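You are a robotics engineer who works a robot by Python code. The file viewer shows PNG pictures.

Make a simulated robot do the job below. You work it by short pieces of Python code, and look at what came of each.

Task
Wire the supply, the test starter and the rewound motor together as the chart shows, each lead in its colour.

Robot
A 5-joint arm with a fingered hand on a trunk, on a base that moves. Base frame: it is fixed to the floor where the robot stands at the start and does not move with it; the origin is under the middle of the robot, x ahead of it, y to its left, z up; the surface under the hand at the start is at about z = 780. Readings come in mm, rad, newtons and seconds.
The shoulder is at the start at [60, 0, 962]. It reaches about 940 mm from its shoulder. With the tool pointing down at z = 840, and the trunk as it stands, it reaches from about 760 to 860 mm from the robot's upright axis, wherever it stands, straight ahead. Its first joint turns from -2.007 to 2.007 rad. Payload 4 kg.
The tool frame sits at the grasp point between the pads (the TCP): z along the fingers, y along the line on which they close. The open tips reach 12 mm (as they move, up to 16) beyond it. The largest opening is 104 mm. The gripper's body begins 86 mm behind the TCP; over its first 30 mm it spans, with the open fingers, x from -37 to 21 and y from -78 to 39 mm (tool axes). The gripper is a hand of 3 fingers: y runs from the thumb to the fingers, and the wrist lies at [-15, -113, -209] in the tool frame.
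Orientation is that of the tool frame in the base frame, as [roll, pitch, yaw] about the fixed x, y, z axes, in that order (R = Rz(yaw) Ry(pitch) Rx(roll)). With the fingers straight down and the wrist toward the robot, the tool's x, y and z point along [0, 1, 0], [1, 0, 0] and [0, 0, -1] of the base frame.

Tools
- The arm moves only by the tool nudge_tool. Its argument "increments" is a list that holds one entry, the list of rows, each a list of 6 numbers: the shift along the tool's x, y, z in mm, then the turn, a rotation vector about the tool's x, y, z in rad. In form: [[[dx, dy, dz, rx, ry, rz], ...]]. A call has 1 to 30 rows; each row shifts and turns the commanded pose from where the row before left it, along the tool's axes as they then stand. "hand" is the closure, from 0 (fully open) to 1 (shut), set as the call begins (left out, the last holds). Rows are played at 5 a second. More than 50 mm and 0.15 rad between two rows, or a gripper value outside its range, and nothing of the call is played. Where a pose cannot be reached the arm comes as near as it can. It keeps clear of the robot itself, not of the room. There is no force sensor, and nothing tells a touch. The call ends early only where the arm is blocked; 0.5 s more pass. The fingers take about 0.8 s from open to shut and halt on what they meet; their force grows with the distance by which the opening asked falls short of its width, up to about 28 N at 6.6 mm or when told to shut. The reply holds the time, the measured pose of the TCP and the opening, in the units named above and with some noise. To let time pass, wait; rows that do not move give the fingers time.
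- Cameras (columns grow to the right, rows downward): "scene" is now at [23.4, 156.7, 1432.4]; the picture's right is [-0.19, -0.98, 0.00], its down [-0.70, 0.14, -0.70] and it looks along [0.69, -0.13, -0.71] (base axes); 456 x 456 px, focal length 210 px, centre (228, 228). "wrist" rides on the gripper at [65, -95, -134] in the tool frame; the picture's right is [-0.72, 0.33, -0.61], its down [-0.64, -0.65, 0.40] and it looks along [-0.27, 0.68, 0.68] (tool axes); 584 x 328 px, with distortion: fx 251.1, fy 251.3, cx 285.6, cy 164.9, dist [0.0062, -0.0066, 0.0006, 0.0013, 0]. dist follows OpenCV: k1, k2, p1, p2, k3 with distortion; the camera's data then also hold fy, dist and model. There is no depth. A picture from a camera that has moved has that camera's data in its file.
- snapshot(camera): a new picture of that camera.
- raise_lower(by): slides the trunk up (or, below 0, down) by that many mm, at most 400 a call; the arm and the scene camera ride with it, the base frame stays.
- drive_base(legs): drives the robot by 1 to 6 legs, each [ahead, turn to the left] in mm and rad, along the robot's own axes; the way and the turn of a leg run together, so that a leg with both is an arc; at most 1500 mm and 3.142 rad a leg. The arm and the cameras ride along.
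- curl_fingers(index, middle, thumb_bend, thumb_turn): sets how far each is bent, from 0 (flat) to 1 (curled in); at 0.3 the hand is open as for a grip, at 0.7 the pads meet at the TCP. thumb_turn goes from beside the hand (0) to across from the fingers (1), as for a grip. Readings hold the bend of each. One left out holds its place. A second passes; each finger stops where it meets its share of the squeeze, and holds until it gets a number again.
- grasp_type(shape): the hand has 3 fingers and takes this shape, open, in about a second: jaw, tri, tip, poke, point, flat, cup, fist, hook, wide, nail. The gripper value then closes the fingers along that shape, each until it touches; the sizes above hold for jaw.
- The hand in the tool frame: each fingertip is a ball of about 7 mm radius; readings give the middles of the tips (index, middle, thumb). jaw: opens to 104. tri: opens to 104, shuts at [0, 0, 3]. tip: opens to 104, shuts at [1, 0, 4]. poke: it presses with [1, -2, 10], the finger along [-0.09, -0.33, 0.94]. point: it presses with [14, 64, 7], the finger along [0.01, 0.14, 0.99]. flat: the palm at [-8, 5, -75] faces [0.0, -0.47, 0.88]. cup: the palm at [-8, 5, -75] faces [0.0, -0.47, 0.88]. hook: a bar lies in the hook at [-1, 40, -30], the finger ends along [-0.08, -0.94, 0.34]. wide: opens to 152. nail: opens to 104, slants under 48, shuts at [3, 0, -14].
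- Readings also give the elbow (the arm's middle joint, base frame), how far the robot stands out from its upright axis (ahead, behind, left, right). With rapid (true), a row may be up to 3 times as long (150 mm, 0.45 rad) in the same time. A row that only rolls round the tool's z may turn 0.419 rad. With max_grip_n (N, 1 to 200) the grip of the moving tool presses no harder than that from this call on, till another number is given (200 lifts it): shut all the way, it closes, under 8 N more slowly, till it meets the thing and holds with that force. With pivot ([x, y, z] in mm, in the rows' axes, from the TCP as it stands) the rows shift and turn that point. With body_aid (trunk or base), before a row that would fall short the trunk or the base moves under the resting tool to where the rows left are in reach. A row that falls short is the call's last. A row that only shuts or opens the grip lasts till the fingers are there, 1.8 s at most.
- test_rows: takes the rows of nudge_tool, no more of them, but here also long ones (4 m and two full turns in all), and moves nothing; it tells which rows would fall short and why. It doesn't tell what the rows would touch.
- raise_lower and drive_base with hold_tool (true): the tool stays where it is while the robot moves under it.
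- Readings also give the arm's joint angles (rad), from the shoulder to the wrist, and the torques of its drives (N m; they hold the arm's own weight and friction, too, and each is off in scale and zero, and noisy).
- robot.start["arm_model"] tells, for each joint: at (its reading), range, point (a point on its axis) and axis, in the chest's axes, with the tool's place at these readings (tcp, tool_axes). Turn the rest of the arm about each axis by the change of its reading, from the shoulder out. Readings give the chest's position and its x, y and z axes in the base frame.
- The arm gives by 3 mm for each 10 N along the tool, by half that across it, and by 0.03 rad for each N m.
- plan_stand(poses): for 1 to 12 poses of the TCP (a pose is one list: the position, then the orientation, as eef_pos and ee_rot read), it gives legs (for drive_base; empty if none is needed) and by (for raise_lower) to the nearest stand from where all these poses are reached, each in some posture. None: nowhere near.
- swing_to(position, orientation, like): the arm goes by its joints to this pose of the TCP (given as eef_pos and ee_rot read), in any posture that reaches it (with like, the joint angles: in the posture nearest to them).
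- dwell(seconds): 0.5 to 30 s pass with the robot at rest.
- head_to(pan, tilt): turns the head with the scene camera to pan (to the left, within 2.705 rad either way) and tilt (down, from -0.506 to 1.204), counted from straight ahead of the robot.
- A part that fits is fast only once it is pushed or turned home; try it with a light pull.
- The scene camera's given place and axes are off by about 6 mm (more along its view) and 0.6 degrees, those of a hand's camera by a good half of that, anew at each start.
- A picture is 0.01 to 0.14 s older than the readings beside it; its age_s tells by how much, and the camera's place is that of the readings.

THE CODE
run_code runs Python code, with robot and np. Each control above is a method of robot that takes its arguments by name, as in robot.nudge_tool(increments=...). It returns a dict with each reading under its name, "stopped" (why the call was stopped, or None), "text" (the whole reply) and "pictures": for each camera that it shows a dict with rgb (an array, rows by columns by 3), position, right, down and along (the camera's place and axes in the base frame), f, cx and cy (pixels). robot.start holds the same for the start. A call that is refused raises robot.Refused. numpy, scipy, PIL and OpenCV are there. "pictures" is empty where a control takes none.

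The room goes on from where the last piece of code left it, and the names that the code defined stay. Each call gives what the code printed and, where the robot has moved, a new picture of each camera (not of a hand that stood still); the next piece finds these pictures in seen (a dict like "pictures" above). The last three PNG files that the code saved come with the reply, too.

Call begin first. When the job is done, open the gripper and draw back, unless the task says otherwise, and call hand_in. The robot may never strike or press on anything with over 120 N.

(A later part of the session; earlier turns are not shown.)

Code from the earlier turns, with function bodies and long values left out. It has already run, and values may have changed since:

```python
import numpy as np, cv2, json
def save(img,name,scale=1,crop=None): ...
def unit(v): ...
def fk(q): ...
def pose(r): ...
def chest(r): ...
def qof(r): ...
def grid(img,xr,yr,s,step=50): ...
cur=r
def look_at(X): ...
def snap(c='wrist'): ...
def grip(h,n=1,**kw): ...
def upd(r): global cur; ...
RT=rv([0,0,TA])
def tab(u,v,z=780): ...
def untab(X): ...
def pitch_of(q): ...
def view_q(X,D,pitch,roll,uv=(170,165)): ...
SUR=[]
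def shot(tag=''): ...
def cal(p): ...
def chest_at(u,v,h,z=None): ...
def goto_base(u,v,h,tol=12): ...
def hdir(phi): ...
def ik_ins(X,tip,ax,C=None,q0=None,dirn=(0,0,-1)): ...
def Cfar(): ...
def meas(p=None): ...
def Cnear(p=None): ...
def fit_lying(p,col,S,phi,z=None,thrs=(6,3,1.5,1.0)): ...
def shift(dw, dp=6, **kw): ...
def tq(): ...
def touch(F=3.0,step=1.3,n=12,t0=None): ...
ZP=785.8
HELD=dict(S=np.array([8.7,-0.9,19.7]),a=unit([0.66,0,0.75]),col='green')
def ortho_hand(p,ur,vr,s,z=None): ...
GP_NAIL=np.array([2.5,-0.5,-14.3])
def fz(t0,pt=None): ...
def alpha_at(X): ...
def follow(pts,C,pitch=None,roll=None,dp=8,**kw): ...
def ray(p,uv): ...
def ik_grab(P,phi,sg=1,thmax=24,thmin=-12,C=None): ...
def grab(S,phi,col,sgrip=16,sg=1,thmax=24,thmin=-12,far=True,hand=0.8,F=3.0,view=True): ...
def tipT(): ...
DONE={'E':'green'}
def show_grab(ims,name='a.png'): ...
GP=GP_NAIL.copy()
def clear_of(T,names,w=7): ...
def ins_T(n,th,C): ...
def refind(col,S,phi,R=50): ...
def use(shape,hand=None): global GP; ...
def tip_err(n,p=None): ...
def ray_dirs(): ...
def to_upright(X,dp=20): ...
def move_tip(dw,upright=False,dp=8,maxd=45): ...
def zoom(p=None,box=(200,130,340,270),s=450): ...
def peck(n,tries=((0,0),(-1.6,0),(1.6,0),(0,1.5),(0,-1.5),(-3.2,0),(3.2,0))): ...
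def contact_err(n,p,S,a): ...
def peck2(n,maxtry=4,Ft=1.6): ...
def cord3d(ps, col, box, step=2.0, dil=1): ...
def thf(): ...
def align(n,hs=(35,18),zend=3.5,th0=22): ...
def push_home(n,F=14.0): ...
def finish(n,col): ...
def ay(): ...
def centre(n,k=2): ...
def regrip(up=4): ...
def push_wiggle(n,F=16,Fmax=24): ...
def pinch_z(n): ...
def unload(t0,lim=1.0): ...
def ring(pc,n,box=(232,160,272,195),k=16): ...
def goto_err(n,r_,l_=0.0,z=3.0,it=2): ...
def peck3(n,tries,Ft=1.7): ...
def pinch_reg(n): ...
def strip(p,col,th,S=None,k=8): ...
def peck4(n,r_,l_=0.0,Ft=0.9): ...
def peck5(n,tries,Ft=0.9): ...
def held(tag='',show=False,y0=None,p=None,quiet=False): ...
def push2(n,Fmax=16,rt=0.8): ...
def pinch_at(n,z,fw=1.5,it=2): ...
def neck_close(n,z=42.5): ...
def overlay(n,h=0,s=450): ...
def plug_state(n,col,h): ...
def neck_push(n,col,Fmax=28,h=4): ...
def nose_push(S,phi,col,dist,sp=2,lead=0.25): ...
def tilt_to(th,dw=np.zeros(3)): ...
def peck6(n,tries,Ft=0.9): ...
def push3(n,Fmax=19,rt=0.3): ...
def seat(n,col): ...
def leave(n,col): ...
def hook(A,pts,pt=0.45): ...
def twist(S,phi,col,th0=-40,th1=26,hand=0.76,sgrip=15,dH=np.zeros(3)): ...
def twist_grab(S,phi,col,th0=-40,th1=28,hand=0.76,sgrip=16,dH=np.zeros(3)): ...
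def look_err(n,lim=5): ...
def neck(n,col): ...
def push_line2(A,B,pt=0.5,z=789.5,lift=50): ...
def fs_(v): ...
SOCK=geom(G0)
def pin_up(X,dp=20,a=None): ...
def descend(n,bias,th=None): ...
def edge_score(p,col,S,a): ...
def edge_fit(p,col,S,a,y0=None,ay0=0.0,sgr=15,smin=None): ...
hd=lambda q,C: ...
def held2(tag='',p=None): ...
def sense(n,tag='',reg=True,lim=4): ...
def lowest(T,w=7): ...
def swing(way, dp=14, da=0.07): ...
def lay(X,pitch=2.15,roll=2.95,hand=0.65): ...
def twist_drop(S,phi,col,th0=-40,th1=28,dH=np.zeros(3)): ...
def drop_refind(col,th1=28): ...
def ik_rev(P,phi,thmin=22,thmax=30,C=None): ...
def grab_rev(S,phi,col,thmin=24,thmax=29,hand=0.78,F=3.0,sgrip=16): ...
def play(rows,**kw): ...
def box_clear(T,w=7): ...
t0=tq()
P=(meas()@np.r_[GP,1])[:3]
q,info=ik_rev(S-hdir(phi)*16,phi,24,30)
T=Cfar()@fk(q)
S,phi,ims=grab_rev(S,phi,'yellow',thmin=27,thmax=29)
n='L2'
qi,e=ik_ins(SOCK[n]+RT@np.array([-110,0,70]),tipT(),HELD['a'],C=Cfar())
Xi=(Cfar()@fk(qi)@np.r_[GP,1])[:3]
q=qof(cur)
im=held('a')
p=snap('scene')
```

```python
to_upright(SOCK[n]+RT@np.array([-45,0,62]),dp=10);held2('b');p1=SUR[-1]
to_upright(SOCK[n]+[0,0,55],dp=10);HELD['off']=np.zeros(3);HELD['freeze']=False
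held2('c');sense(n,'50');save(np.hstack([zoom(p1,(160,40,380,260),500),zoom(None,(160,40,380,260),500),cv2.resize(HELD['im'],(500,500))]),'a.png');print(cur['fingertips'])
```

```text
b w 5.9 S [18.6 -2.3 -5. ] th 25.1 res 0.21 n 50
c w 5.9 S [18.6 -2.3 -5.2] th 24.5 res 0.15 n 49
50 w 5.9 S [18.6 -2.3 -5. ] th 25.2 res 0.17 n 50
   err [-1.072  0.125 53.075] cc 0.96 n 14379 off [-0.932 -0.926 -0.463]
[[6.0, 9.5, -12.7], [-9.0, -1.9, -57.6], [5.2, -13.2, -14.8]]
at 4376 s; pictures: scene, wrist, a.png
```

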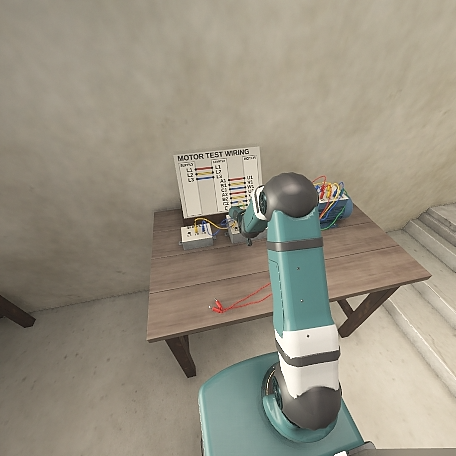

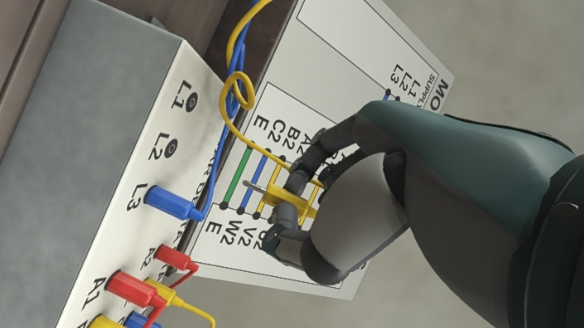

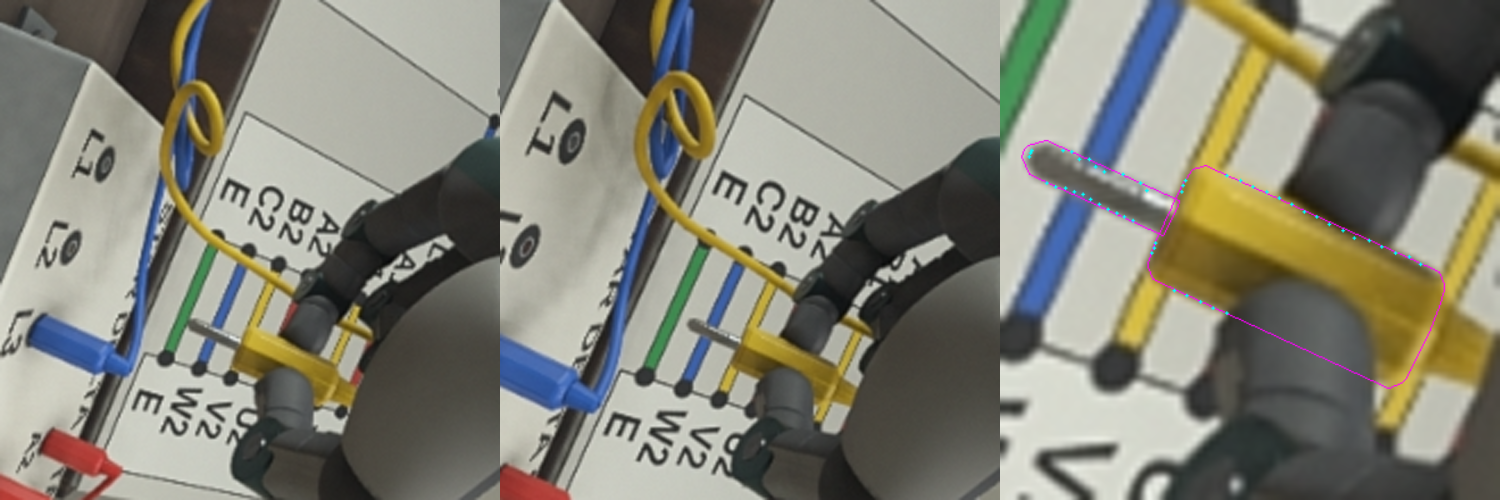

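```python
e=tip_err(n);move_tip(RT@np.array([-20,0,0])+[0,0,50]-e);move_tip(np.array([0,0,-32.]));p1=shot()
e=tip_err(n);move_tip(np.array([0,0,14.])+ray_dirs()[0]*1-e)
e=sense(n,'13');s0,_=strip(SUR[-1],HELD['col'],thf(),HELD['S']);save(s0,'b.png');print('ay',round(ay(),2),cur['fingertips'])
save(np.hstack([zoom(p1,(180,90,360,270),500),zoom(None,(180,90,360,270),500),cv2.resize(HELD['im'],(500,500))]),'a.png')
```

```text
13 w 5.9 S [18.7 -2.3 -5. ] th 25.1 res 0.17 n 52
   err [-0.11  -1.452 13.315] cc 0.86 n 7059 off [-0.945 -0.149 -0.065]
ay -0.07 [[6.0, 9.5, -12.7], [-9.0, -1.9, -57.6], [5.2, -13.2, -14.8]]
at 4380 s; pictures: scene, wrist, b.png, a.png
```

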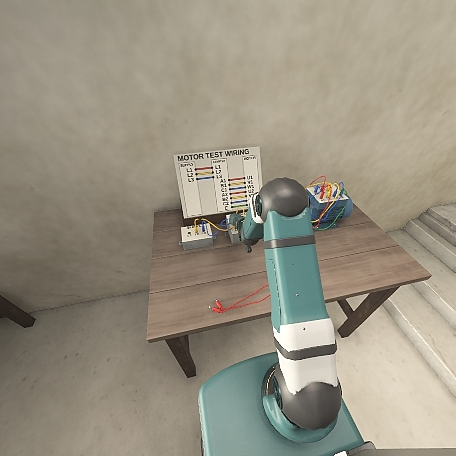

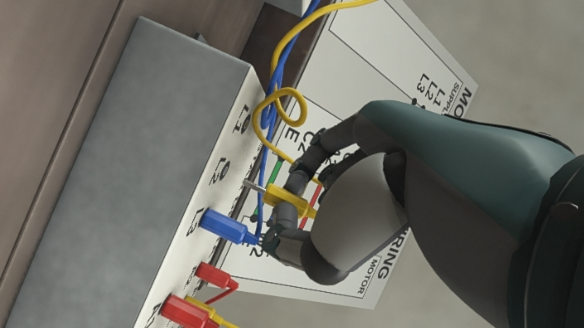

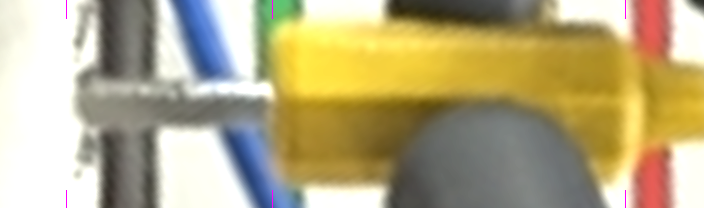

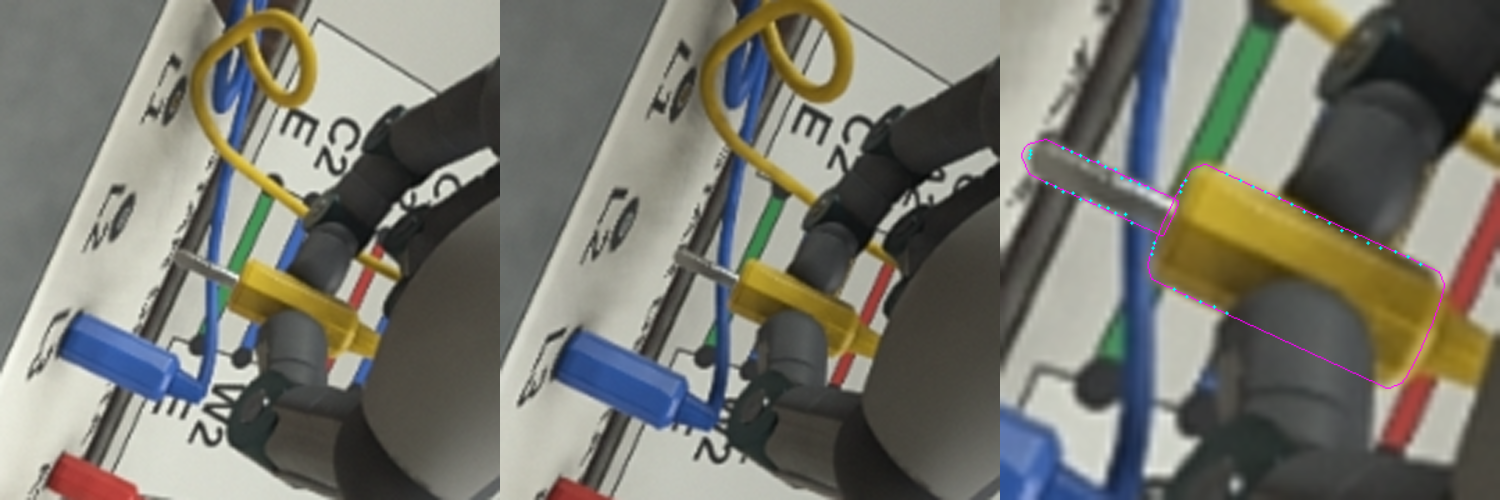

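```python
HELD['freeze']=True
st,ims=peck6(n,[1.8]);print(st);save(np.hstack(ims),'a.png');print(cur['fingertips'])
```

```text
1.8 in pre 2.3 0.2 0.0 | -0.4/-0.3 -0.3/0.1 -2.0/-0.2 -3.7/-0.2 -4.6/0.5 -4.6/1.0 -5.1/1.6 | kin 3.2 0.5 img 2.3 0.4 z -4.7 dS [ 0.2 -0.  -0.7] 5.8 ay -0.07 th 25
in
[[6.0, 9.5, -12.7], [-9.0, -1.9, -57.6], [5.2, -13.2, -14.8]]
at 4389 s; pictures: scene, wrist, a.png
```

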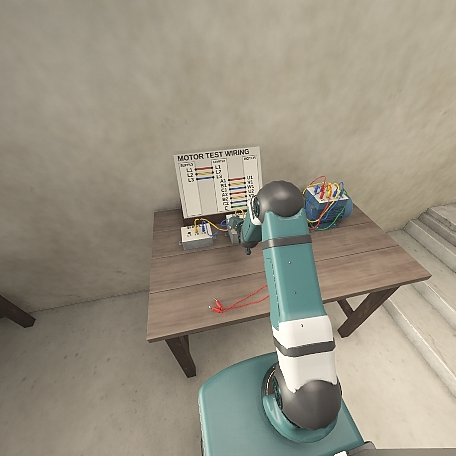

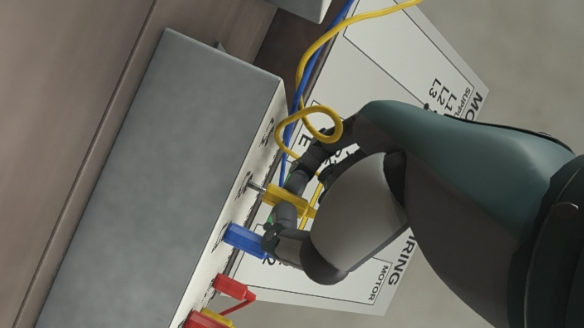

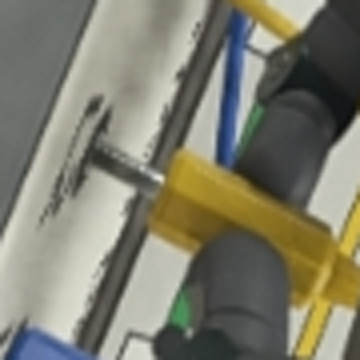

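```python
r_=seat(n,'yellow');print(r_)
```

```text
push -6.4/2.1 -6.6/3.1 -7.1/2.7 -7.9/4.6 -10.1/2.8 -10.5/5.5 -10.8/6.2 -11.7/7.1 -13.6/8.5 -13.6/9.1 -14.4/10.3 -14.5/10.8 -14.5/12.3 -16.1/13.3 -18.0/10.6 -19.9/10.0 -20.0/12.3 -20.5/14.6 ray 0.8 lat 0.5 snap True
back -20.7/11.1 -20.5/8.2 -20.3/4.3 -20.3/2.4 -19.9/-0.0 -19.0/-2.7
  pinch [-0.4 -0.2 16.6]
  pinch [ 2.3 -3.1 42. ]
top 30.25 lat 0.75
(True, np.float64(30.25))
at 4405 s; pictures: scene, wrist, a.png
```

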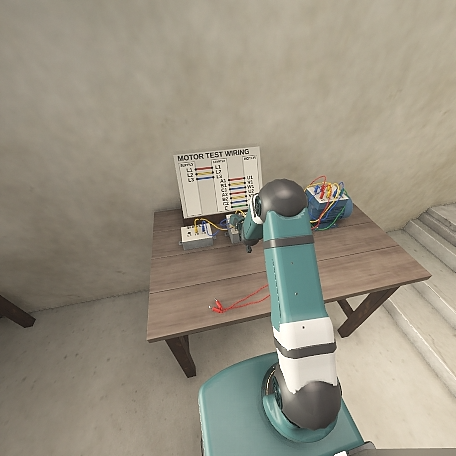

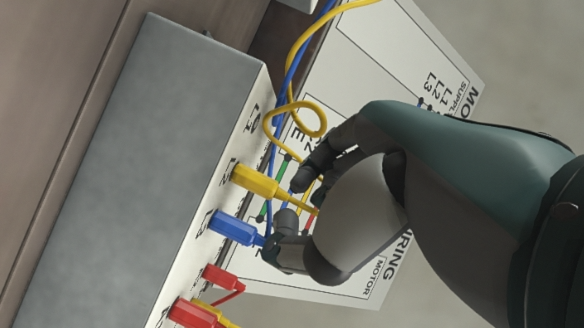

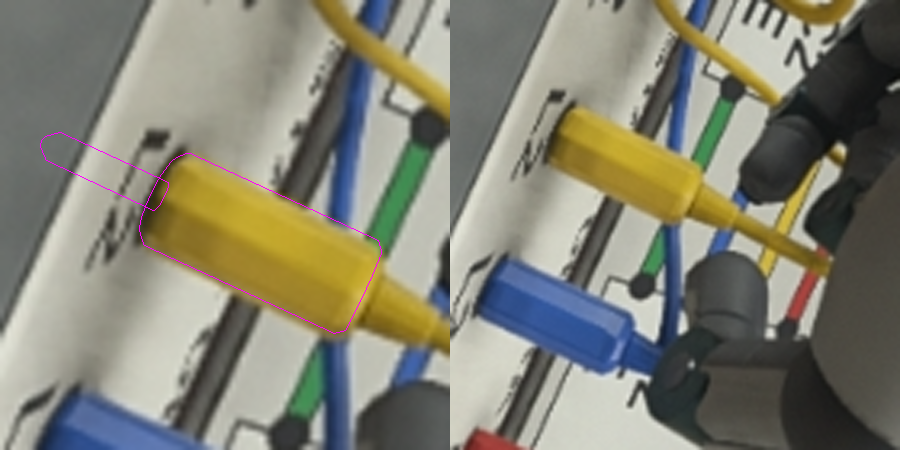

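```python
DONE[n]='yellow';HELD['freeze']=False;T=pose(cur);w=T[:3,2].copy();w[2]=0;w=unit(w)
shift(-w*14+[0,0,16],dp=6);p1=shot();shift(-w*16+[0,0,25],dp=8);p2=shot();shift(-w*30+[0,0,30],dp=10);p3=shot()
save(np.hstack([zoom(p,(140,30,400,290),500) for p in (p1,p2,p3)]),'a.png')
```

```text
at 4409 s; pictures: scene, wrist, a.png
```

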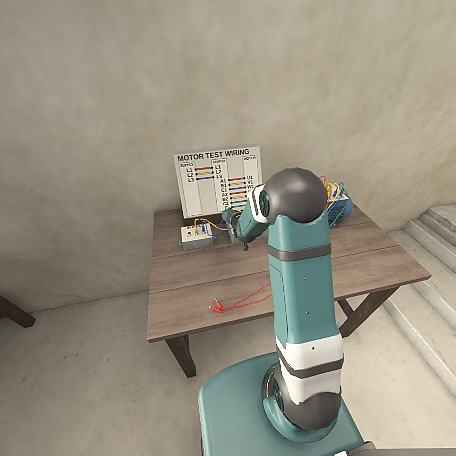

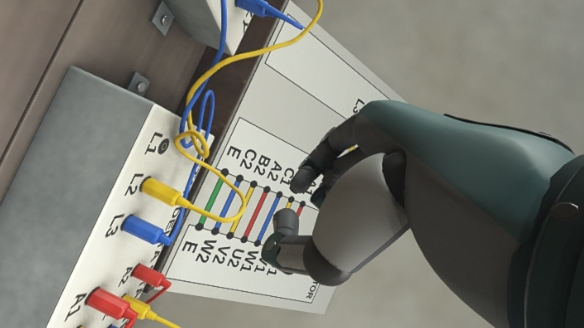

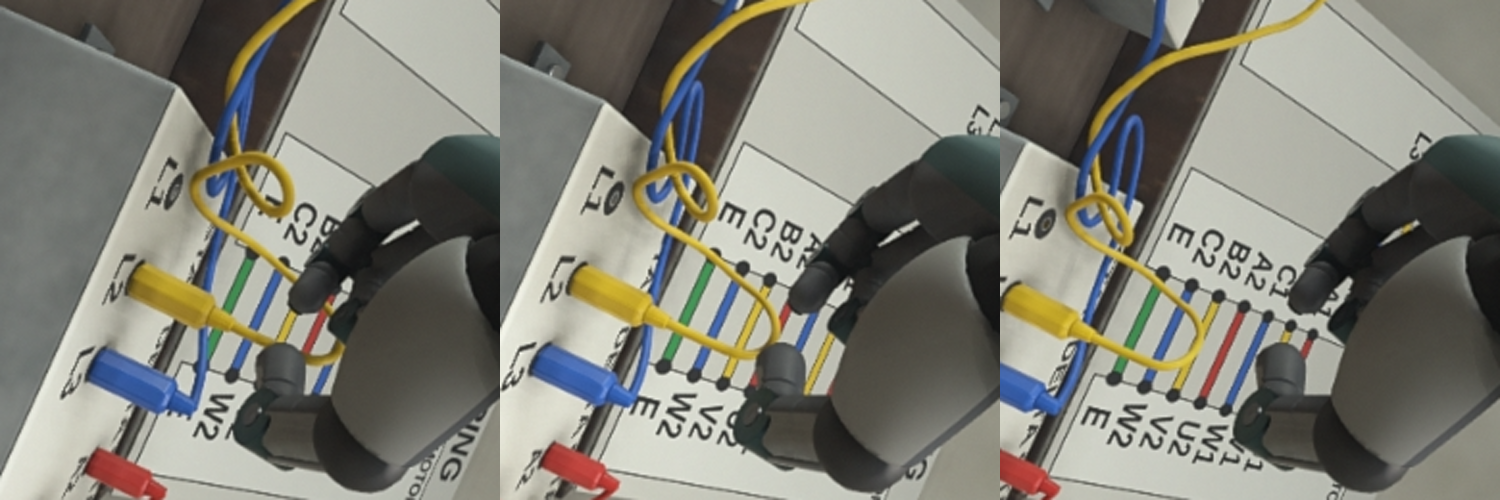

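```python
shift(RT@np.array([-40,0,50]),dp=15)
def goq(q,dp=22):
    X=(Cfar()@fk(q)@np.r_[GP,1])[:3];return swing([(X,pitch_of(q),q[4])],dp=dp,da=0.1)
ps=[]
for pt,rl,D in [(0.75,-1.25,260),(1.35,-1.25,270)]:
    q,e=view_q(tab(775,385,870),D,pt,rl,(170,150));X=(Cfar()@fk(q)@np.r_[GP,1])[:3];print(e,untab(X))
    if X[2]>965 and e<1 and untab(X)[0]<850: goq(q);upd(robot.dwell(seconds=0.5));ps.append(shot('t'))
save(np.hstack([cv2.resize(p['rgb'][20:280,50:290],None,fx=3.2,fy=3.2,interpolation=cv2.INTER_CUBIC) for p in ps]),'a.png')
```

```text
2.0495186137532011e-13 [ 759.8    385.551 1011.595]
22.928930783682212 [ 817.398  385.996 1000.514]
at 4413 s; pictures: scene, wrist, a.png
```

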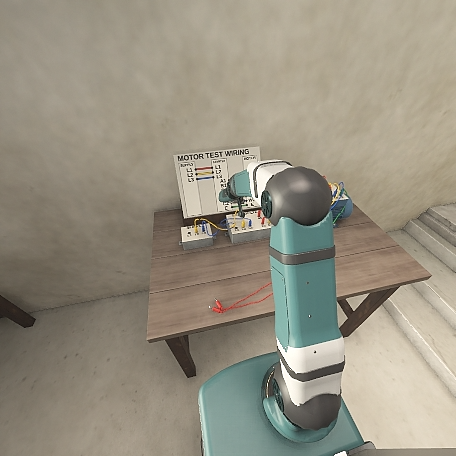

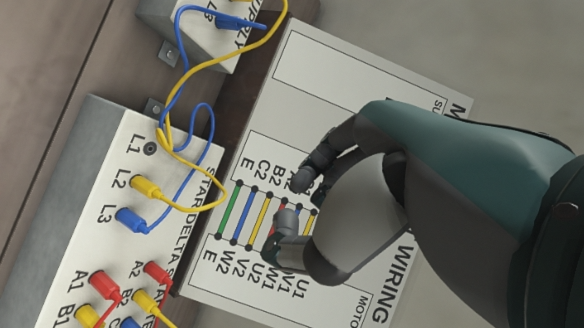

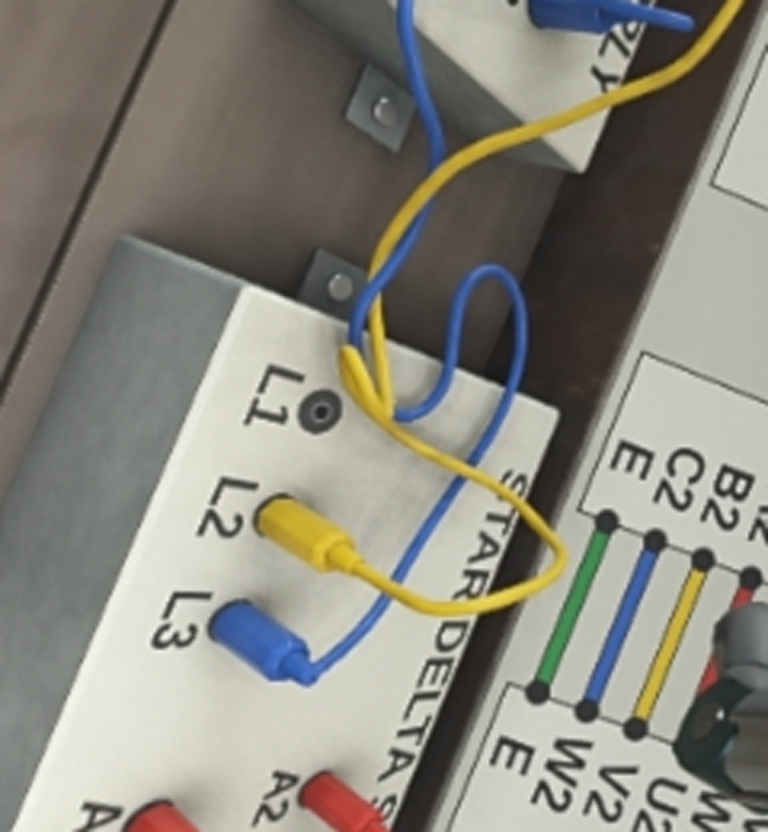

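```python
def tri2(pa,ua,pb,ub):
    A_=np.zeros((3,3));b_=np.zeros(3);L=[]
    for p,u in ((pa,ua),(pb,ub)):
        pc=cal(p);d_=unit(ray(pc,np.array([u],float))[0]);M=np.eye(3)-np.outer(d_,d_);A_+=M;b_+=M@pc['position'];L.append((M,pc['position']))
    X=np.linalg.solve(A_,b_);return untab(X).round(0),round(float(np.linalg.norm(L[0][0]@(X-L[0][1]))),1)
pb=ps[0];fa=lambda x,y:(140+x/1.923,30+y/1.923);fb=lambda x,y:(50+x/3.2,20+y/3.2)
for nm,a_,b_ in [('loop centre',(100,218),(368,385)),('loop low',(70,212),(346,352)),('loop end',(125,243),(390,415)),('blue U near',(90,222),(405,415)),('blue U far',(135,118),(492,268)),('yellow arc top',(200,345),(563,560)),('cross',(130,88),(435,175))]:
    print(nm,tri2(p3,fa(*a_),pb,fb(*b_)))
print(untab(SOCK['L1']))
```

```text
loop centre (array([762., 385., 875.]), 0.5)
loop low (array([759., 386., 864.]), 5.0)
loop end (array([761., 380., 889.]), 0.5)
blue U near (array([792., 379., 859.]), 0.3)
blue U far (array([812., 436., 849.]), 0.0)
yellow arc top (array([802., 352., 930.]), 5.4)
cross (array([768., 445., 860.]), 5.2)
[769.143 371.521 850.528]
at 4413 s; pictures: none, as the robot has not moved
```

```python
swing([(tab(690,395,1000),0.7,-0.3)],dp=22);use('poke')
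swing([(tab(700,396,900),0.7,0.0),(tab(715,396,866),0.7,0.0)],dp=14)
C=Cnear();follow([tab(725,396,861.5)],C,dp=6);upd(robot.dwell(seconds=0.5));t0=tq();print(untab((meas()@np.r_[GP,1])[:3]));pp=[shot()]
for u_ in (760,795,828):
    follow([tab(u_-17,396,861.5),tab(u_,396,861.5)],C,dp=6);pp.append(shot());f_=fz(t0);print(untab((meas()@np.r_[GP,1])[:3]).round(1),round(f_,1),(tq()-t0).round(2))
    if abs(f_)>6: break
save(np.hstack([zoom(p,(150,70,390,310),380) for p in pp]),'a.png')
```

```text
[726.286 395.911 862.212]
[760.6 396.5 859.9] 0.2 [ 0.23 -0.03 -0.42  0.12 -0.04]
[795.1 396.9 861.2] -1.7 [-0.01 -2.46 -0.63 -0.12  0.02]
[828.8 396.8 861. ] -2.0 [-0.21 -3.47 -0.61 -0.08  0.03]
at 4429 s; pictures: scene, wrist, a.png
```

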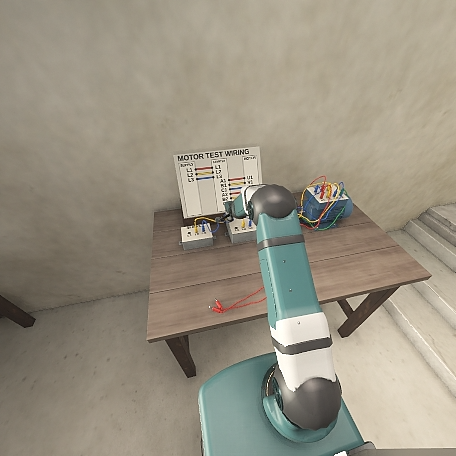

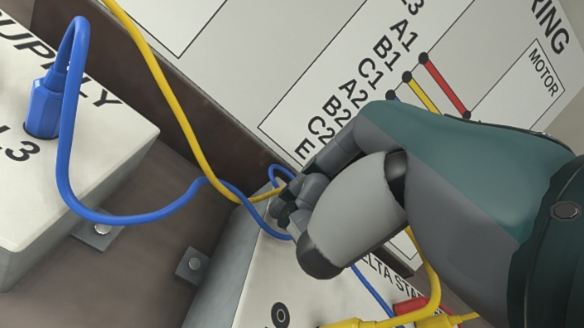

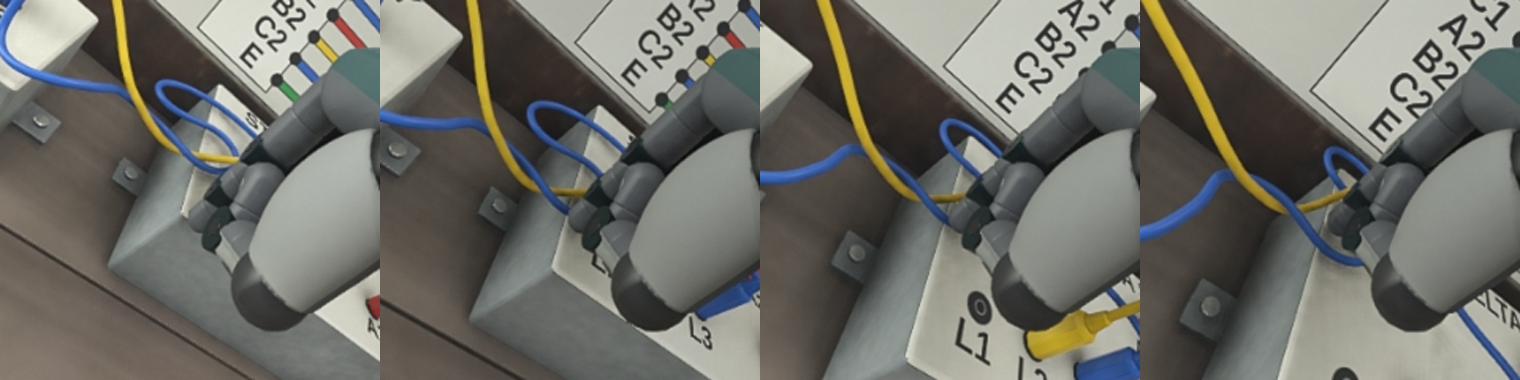

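```python
follow([tab(824,397,876),tab(805,398,890),tab(770,400,915),tab(730,400,950)],C,dp=8)
swing([(tab(690,395,1000),0.7,-0.3)],dp=22)
q,e=view_q(tab(775,385,870),260,0.75,-1.25,(170,150));goq(q);upd(robot.dwell(seconds=0.5));pb=shot('t')
q,e=view_q(tab(775,385,870),200,0.35,-1.25,(190,150));print(untab((Cfar()@fk(q)@np.r_[GP,1])[:3]))
swing([(tab(720,385,975),0.4,-1.25)],dp=16);upd(robot.dwell(seconds=0.5));pa=shot('t')
save(np.hstack([cv2.resize(p['rgb'][20:280,50:290],None,fx=3.2,fy=3.2,interpolation=cv2.INTER_CUBIC) for p in (pb,pa)]),'a.png')
for col in ('yellow','blue'):
    V=cord3d([pa,pb],col,(735,830,355,430,851,915),dil=0)
    if len(V): dd=np.hypot(V[:,0]-769,V[:,1]-371.5);i=np.argsort(dd)[:3];print(col,len(V),V[i],dd[i])
```

```text
[766.505 366.509 949.436]
yellow 1023 [[769. 381. 903.]
 [769. 381. 905.]
 [769. 381. 907.]] [9.5 9.5 9.5]
blue 509 [[757. 391. 899.]
 [769. 395. 883.]
 [755. 391. 901.]] [22.897 23.5   24.005]
at 4440 s; pictures: scene, wrist, a.png
```

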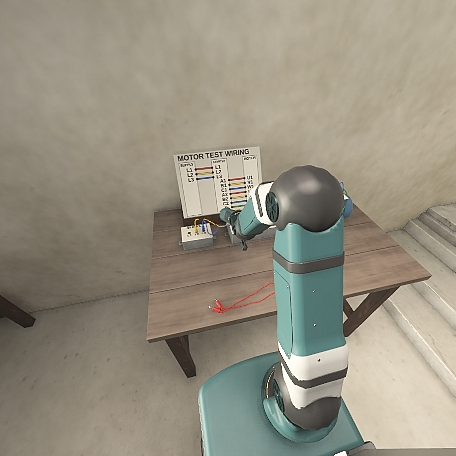

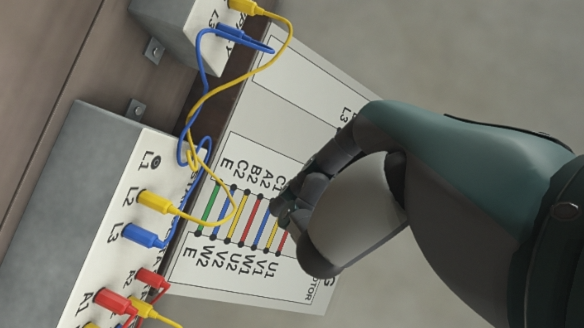

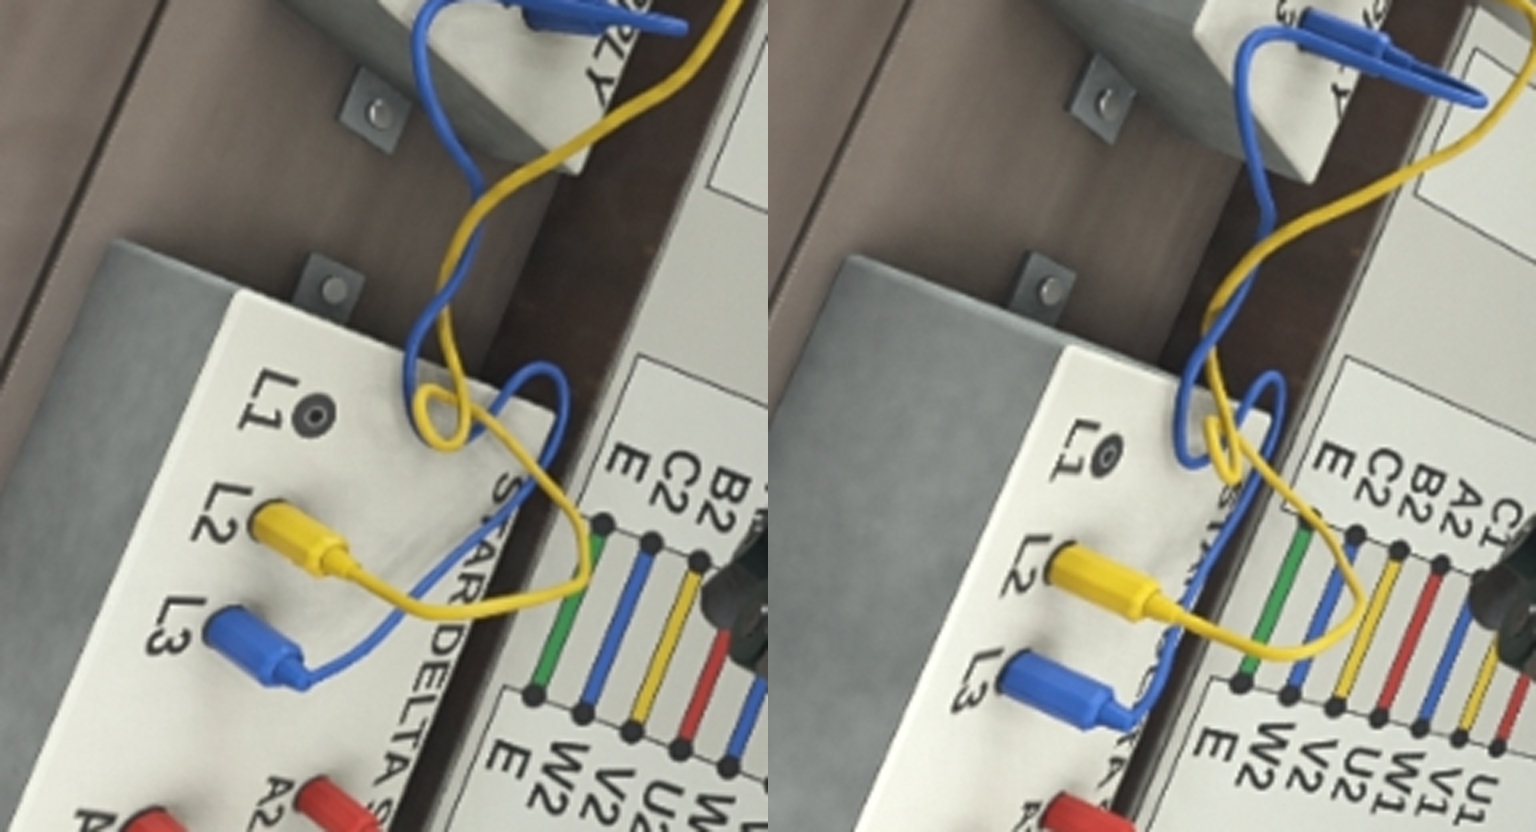

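```python
swing([(tab(640,430,1020),0.8,-0.8)],dp=25,da=0.1)
q,e=view_q(tab(450,450,780),300,1.3,-1.2,(160,165));print(e,untab((Cfar()@fk(q)@np.r_[GP,1])[:3]));goq(q);upd(robot.dwell(seconds=0.5));p=shot('r')
ur,vr=(360,620),(240,660);save(grid(ortho_hand(p,ur,vr,3),ur,vr,3,50),'a.png')
```

```text
2.3437142008433856e-13 [506.067 468.079 933.446]
at 4445 s; pictures: scene, wrist, a.png
```

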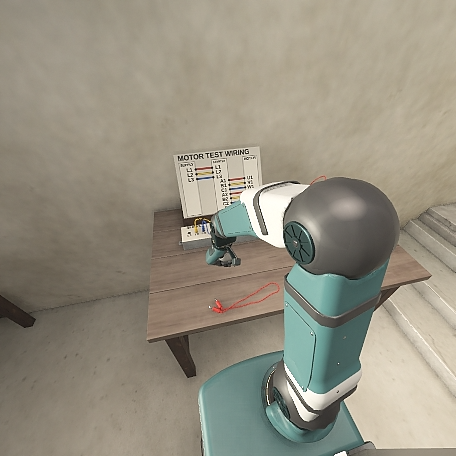

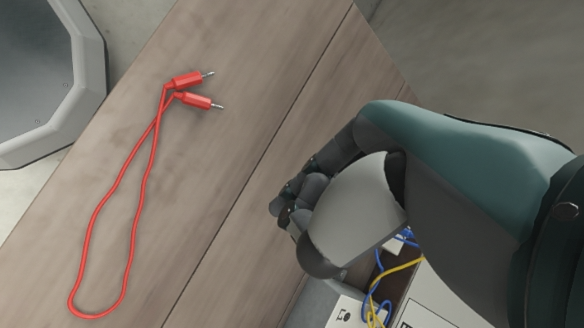

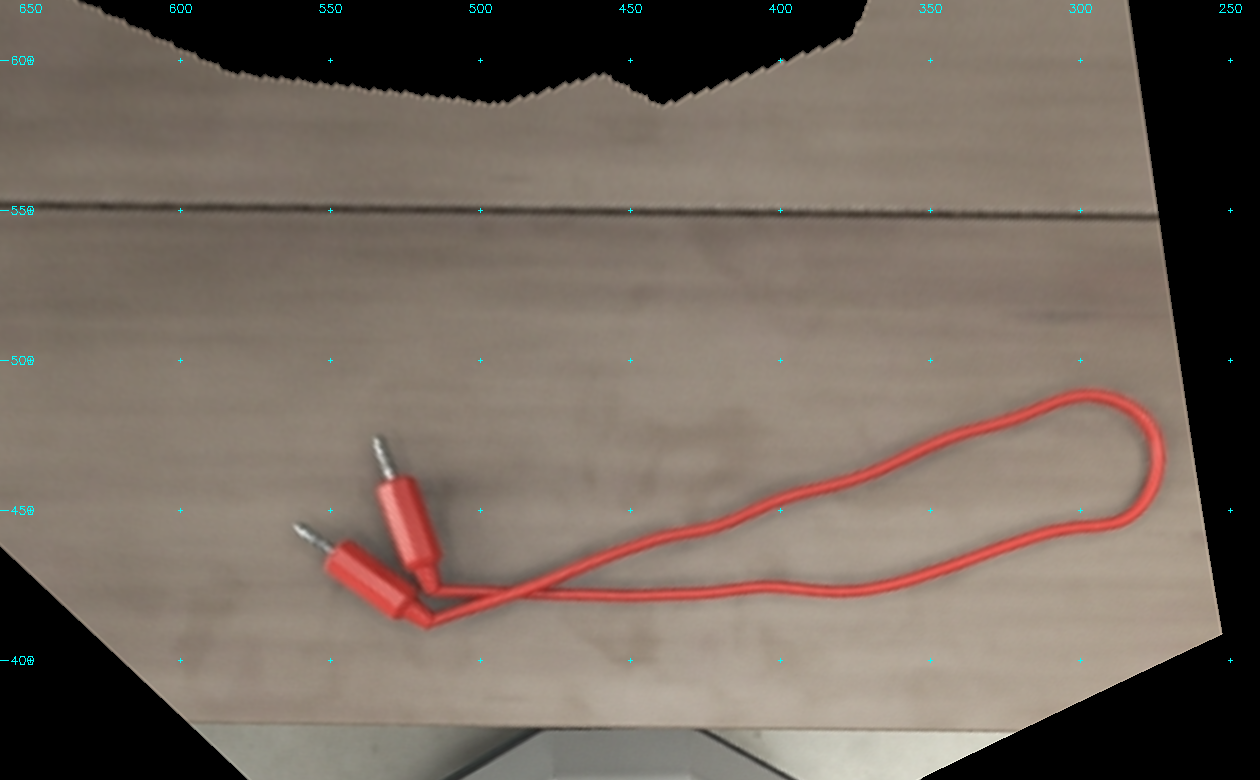

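```python
swing([(tab(520,460,1020),0.92,0.0)],dp=25,da=0.1)
goto_base(-5,525,0.0)
SB=tab(460,528,ZP);phB=np.radians(20);SA=tab(436,549,ZP);phA=np.radians(54)
swing([(tab(500,500,980),0.92,0.0),(tab(460,480,870),0.92,0.0)],dp=22);upd(robot.dwell(seconds=0.5));p=shot('r')
SB,phB,imB=fit_lying(p,'red',SB,phB,z=ZP);SA,phA,imA=fit_lying(p,'red',SA,phA,z=ZP);save(np.hstack([imA,imB]),'a.png');print(np.degrees(alpha_at(SA)),ik_grab(SA-hdir(phA)*16,phA,1,30,22)[1])
```

```text
base [ -4.919 530.26 ] 1.5469860468532304
fit red [456.255 527.538 785.8  ] phi 19.9 n 137 rms 0.21
fit red [432.767 546.657 785.8  ] phi 53.9 n 123 rms 0.23
2.3088078168023607 {'th': np.float64(22.0), 'skew': np.float64(7.1), 'err': np.float64(8.6)}
at 4460 s; pictures: scene, wrist, a.png
```

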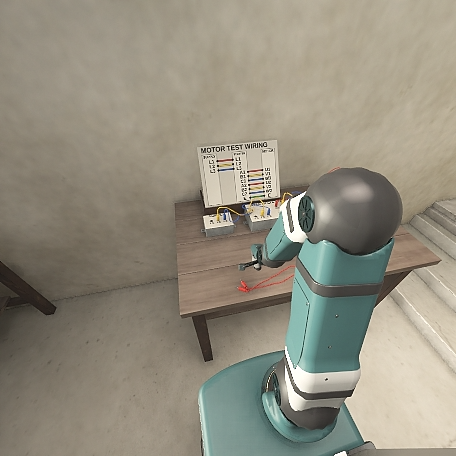

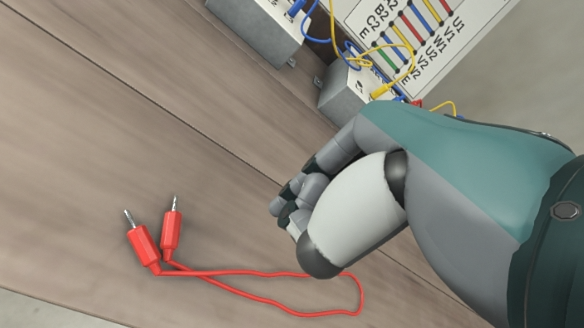

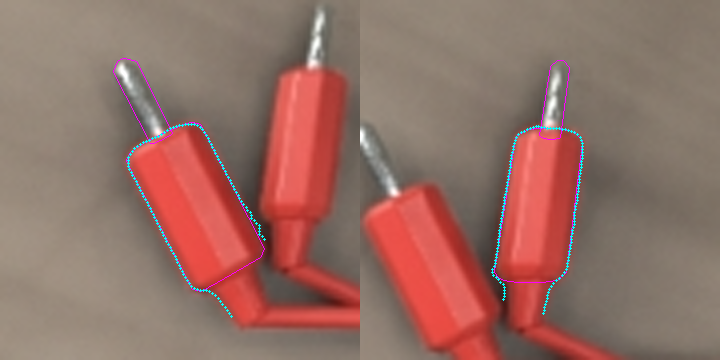

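```python
A=SB-hdir(phB)*17
swing([(np.r_[A[:2],830],0.95,0.0)],dp=14);follow([np.r_[A[:2],812]],Cnear(),dp=8);upd(robot.dwell(seconds=0.5));t0=tq()
follow([np.r_[A[:2],803]],Cnear(),dp=6);touch(1.8,step=1.0,t0=t0,n=9);pp=[shot()];print(untab((meas()@np.r_[GP,1])[:3]),untab(A))
C=chest(cur);X=(C@fk(qof(cur))@np.r_[GP,1])[:3]
for s_ in (12,30):
    follow([X+hdir(phB)*s_],C,dp=4);pp.append(shot());print(round(fz(t0),1),untab((meas()@np.r_[GP,1])[:3]))
save(np.hstack([zoom(p,(200,130,340,270),450) for p in pp]),'a.png')
```

```text
touch z 801.7 F 2.1
[439.714 521.817 801.644] [440.269 521.753 785.8  ]
1.4 [451.754 525.276 800.387]
-0.9 [469.851 531.615 800.758]
at 4468 s; pictures: scene, wrist, a.png
```

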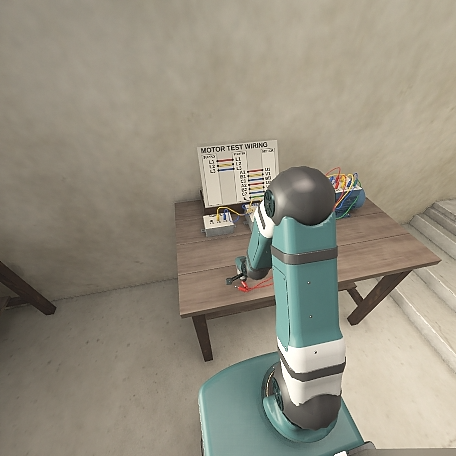

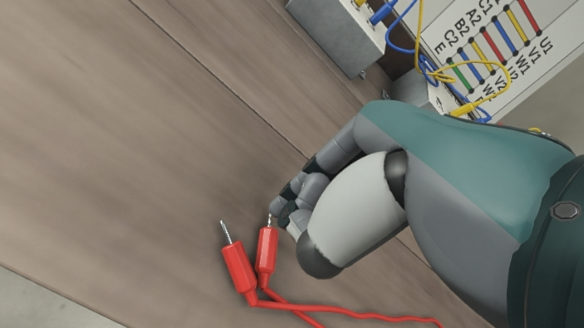

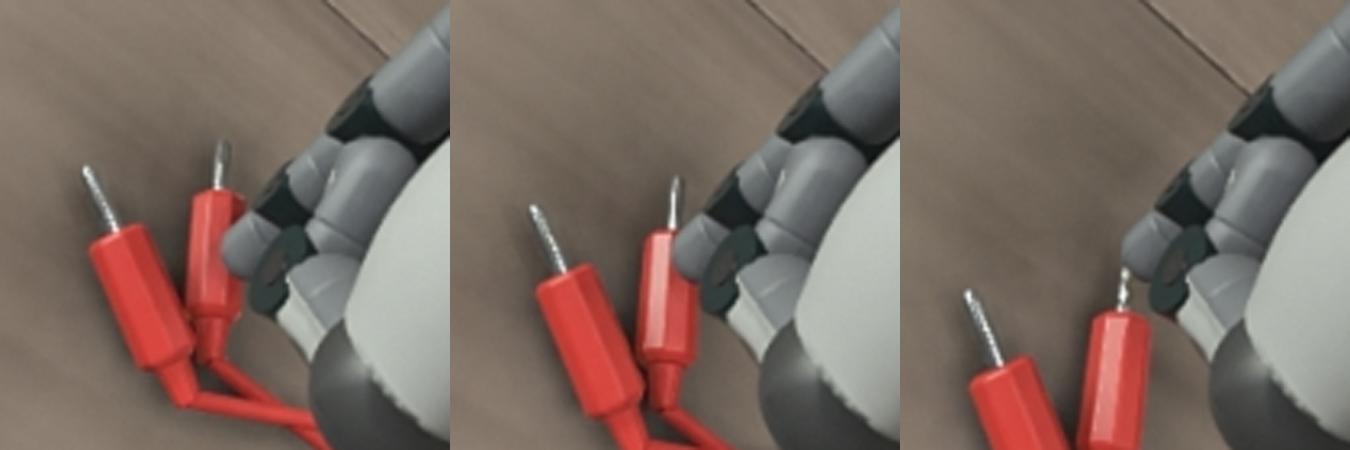

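```python
shift([0,0,25],dp=10)
H=SA-hdir(phA)*39
A0=(SA+SB)/2+hdir((phA+phB)/2)*1.0;print(untab(A0),untab(H))
f=lambda a,l:np.r_[(H+hdir(a)*37-hdir(a+np.pi/2)*l)[:2],790.3]
swing([(np.r_[A0[:2],812],1.0,0.0)],dp=10);C=Cnear();upd(robot.dwell(seconds=0.5));t0=tq()
follow([np.r_[A0[:2],790.3]],C,dp=5);print(fz(t0));pp=[shot()]
follow([f(a,13.3) for a in np.linspace(phA,np.radians(92),5)],C,dp=5);pp.append(shot());print(fz(t0),untab((meas()@np.r_[GP,1])[:3]))
shift(RT@np.array([5,0,0]));shift([0,0,40],dp=10)
swing([(tab(460,480,870),0.92,0.0)],dp=16);upd(robot.dwell(seconds=0.5));p=shot('r')
SB,phB,imB=fit_lying(p,'red',SB,phB,z=ZP);SA,phA,imA=fit_lying(p,'red',H+hdir(np.radians(92))*39,np.radians(92),z=ZP)
save(np.hstack([zoom(x,(200,130,340,270),360) for x in pp]+[imA,imB]),'a.png')
for b in [(30,780,-0.3),(20,760,0.0),(45,800,-0.6)]:
    C=chest_at(*b);GPo=GP;GP=GP_NAIL.copy();T,e,q=ins_T('L1',np.radians(25),C);print(b,ik_grab(SB-hdir(phB)*16,phB,1,30,24,C)[1],round(e,1),q.round(2),clear_of(T,['L2']));GP=GPo
```

```text
[445.311 537.698 785.8  ] [409.767 515.161 785.8  ]
0.5163481438281731
0.09447250220694652 [422.288 553.661 791.061]
fit red [459.339 524.53  785.8  ] phi 17.4 n 140 rms 0.24
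fit red [410.109 553.276 785.8  ] phi 92.0 n 163 rms 0.22
(30, 780, -0.3) {'th': np.float64(30.0), 'skew': np.float64(0.6), 'err': np.float64(0.0)} 0.0 [ 0.19  1.04  1.34 -0.47 -1.3 ] {'L2': 18.6}
(20, 760, 0.0) {'th': np.float64(30.0), 'skew': np.float64(1.5), 'err': np.float64(0.0)} 0.0 [ 0.48  1.06  1.31 -0.45 -1.3 ] {'L2': 18.6}
(45, 800, -0.6) {'th': np.float64(29.5), 'skew': np.float64(0.0), 'err': np.float64(0.0)} 0.0 [-0.1   1.03  1.36 -0.48 -1.3 ] {'L2': 18.7}
at 4478 s; pictures: scene, wrist, a.png
```

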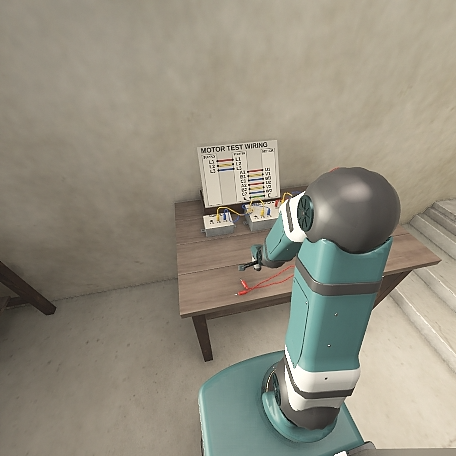

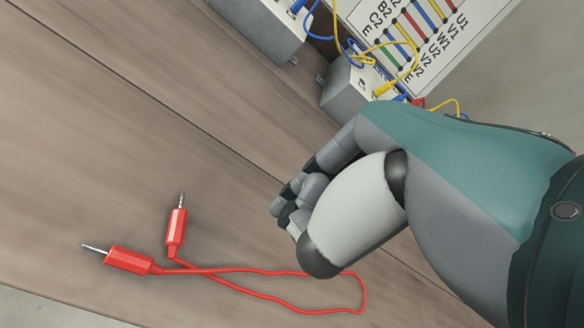

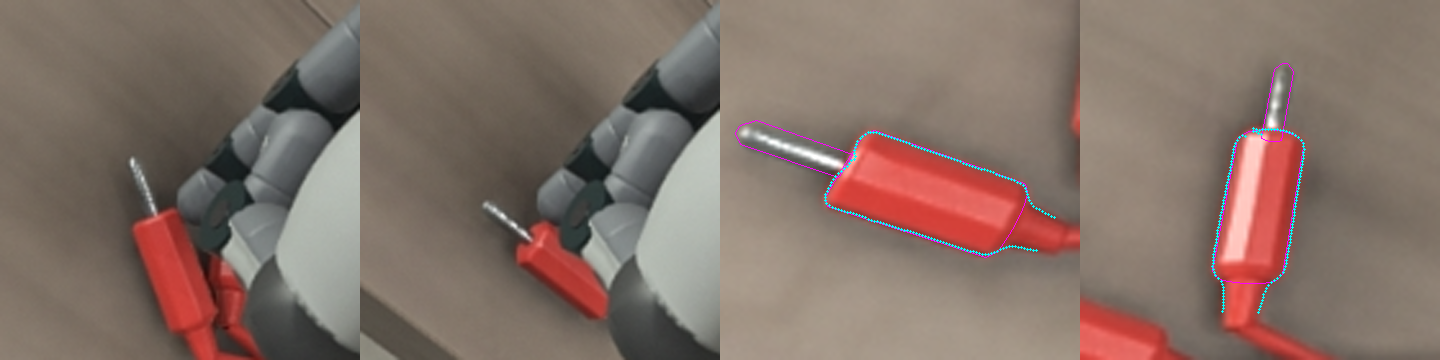

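```python
swing([(tab(500,520,1020),0.92,0.0)],dp=25,da=0.1);use('nail',0.79)
goto_base(35,795,-0.3)
info=ik_grab(SB-hdir(phB)*15,phB,1,29,24)[1];print(info)
if abs(info['skew'])<8 and info['err']<1:
    goq(ik_grab(SB+[0,0,200],phB,1,29,24)[0])
    S,phi,ims=grab(SB,phB,'red',sgrip=15.5,thmin=24,thmax=29,hand=0.79,far=True);show_grab(ims);print(ay(),thf())
```

```text
base [ 32.153 794.071] -16.27200138171537
{'th': np.float64(28.8), 'skew': np.float64(-0.0), 'err': np.float64(0.0)}
fit red [458.522 526.021 785.8  ] phi 17.2 n 135 rms 0.20
{'th': np.float64(29.0), 'skew': np.float64(0.2), 'err': np.float64(0.0)}
touch z 788.6 F 4.5
w 9.8 7.1 [[4.8, 9.7, -12.5], [-8.2, -2.7, -58.0], [2.9, -12.6, -15.0]]
got w 7.1 S [16.5 -2.3 -3.9] th 35.2 res 0.20 n 46 tip [475.8 534.2 799.4] off-vert 83.8
-0.1342433671395707 35.1982871603744
at 4509 s; pictures: scene, wrist, a.png
```

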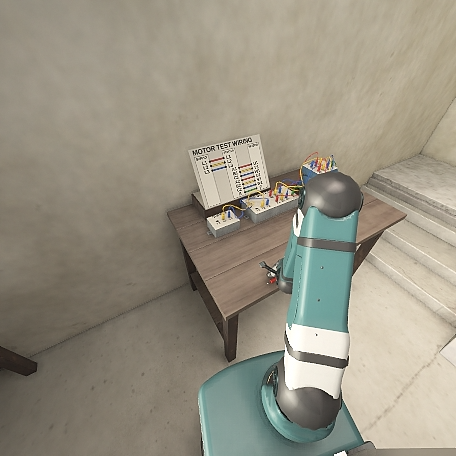

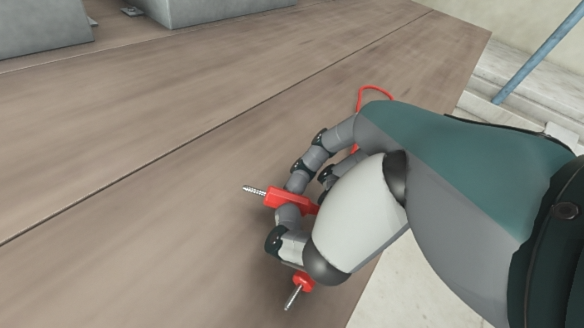

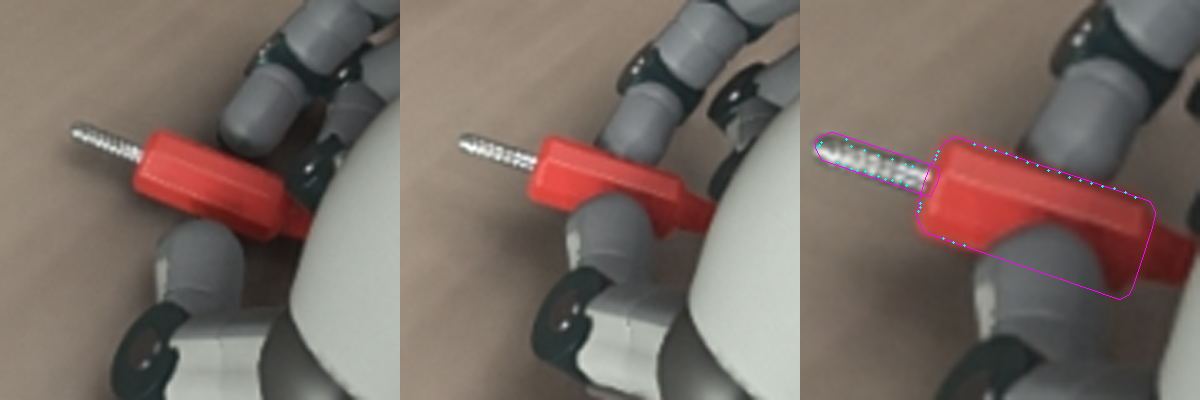

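```python
q=qof(cur);pt=pitch_of(q);r0=q[4]
swing([(tab(540,520,812),pt,r0),(tab(630,500,825),pt,r0)],dp=10);held2('a')
look_at(tab(520,450,790));p=snap('scene');im1=cv2.resize(p['rgb'][150:310,150:310],(640,640),interpolation=cv2.INTER_CUBIC)
swing([(tab(650,440,900),pt,r0)],dp=10);held2('b')
p=snap('scene');save(np.hstack([im1,cv2.resize(p['rgb'][150:310,150:310],(640,640),interpolation=cv2.INTER_CUBIC)]),'a.png')
```

```text
a w 7.0 S [16.7 -2.3 -4.3] th 32.4 res 0.14 n 40
b w 7.0 S [17.3 -2.3 -5.2] th 28.5 res 0.16 n 46
at 4519 s; pictures: scene, wrist, a.png
```

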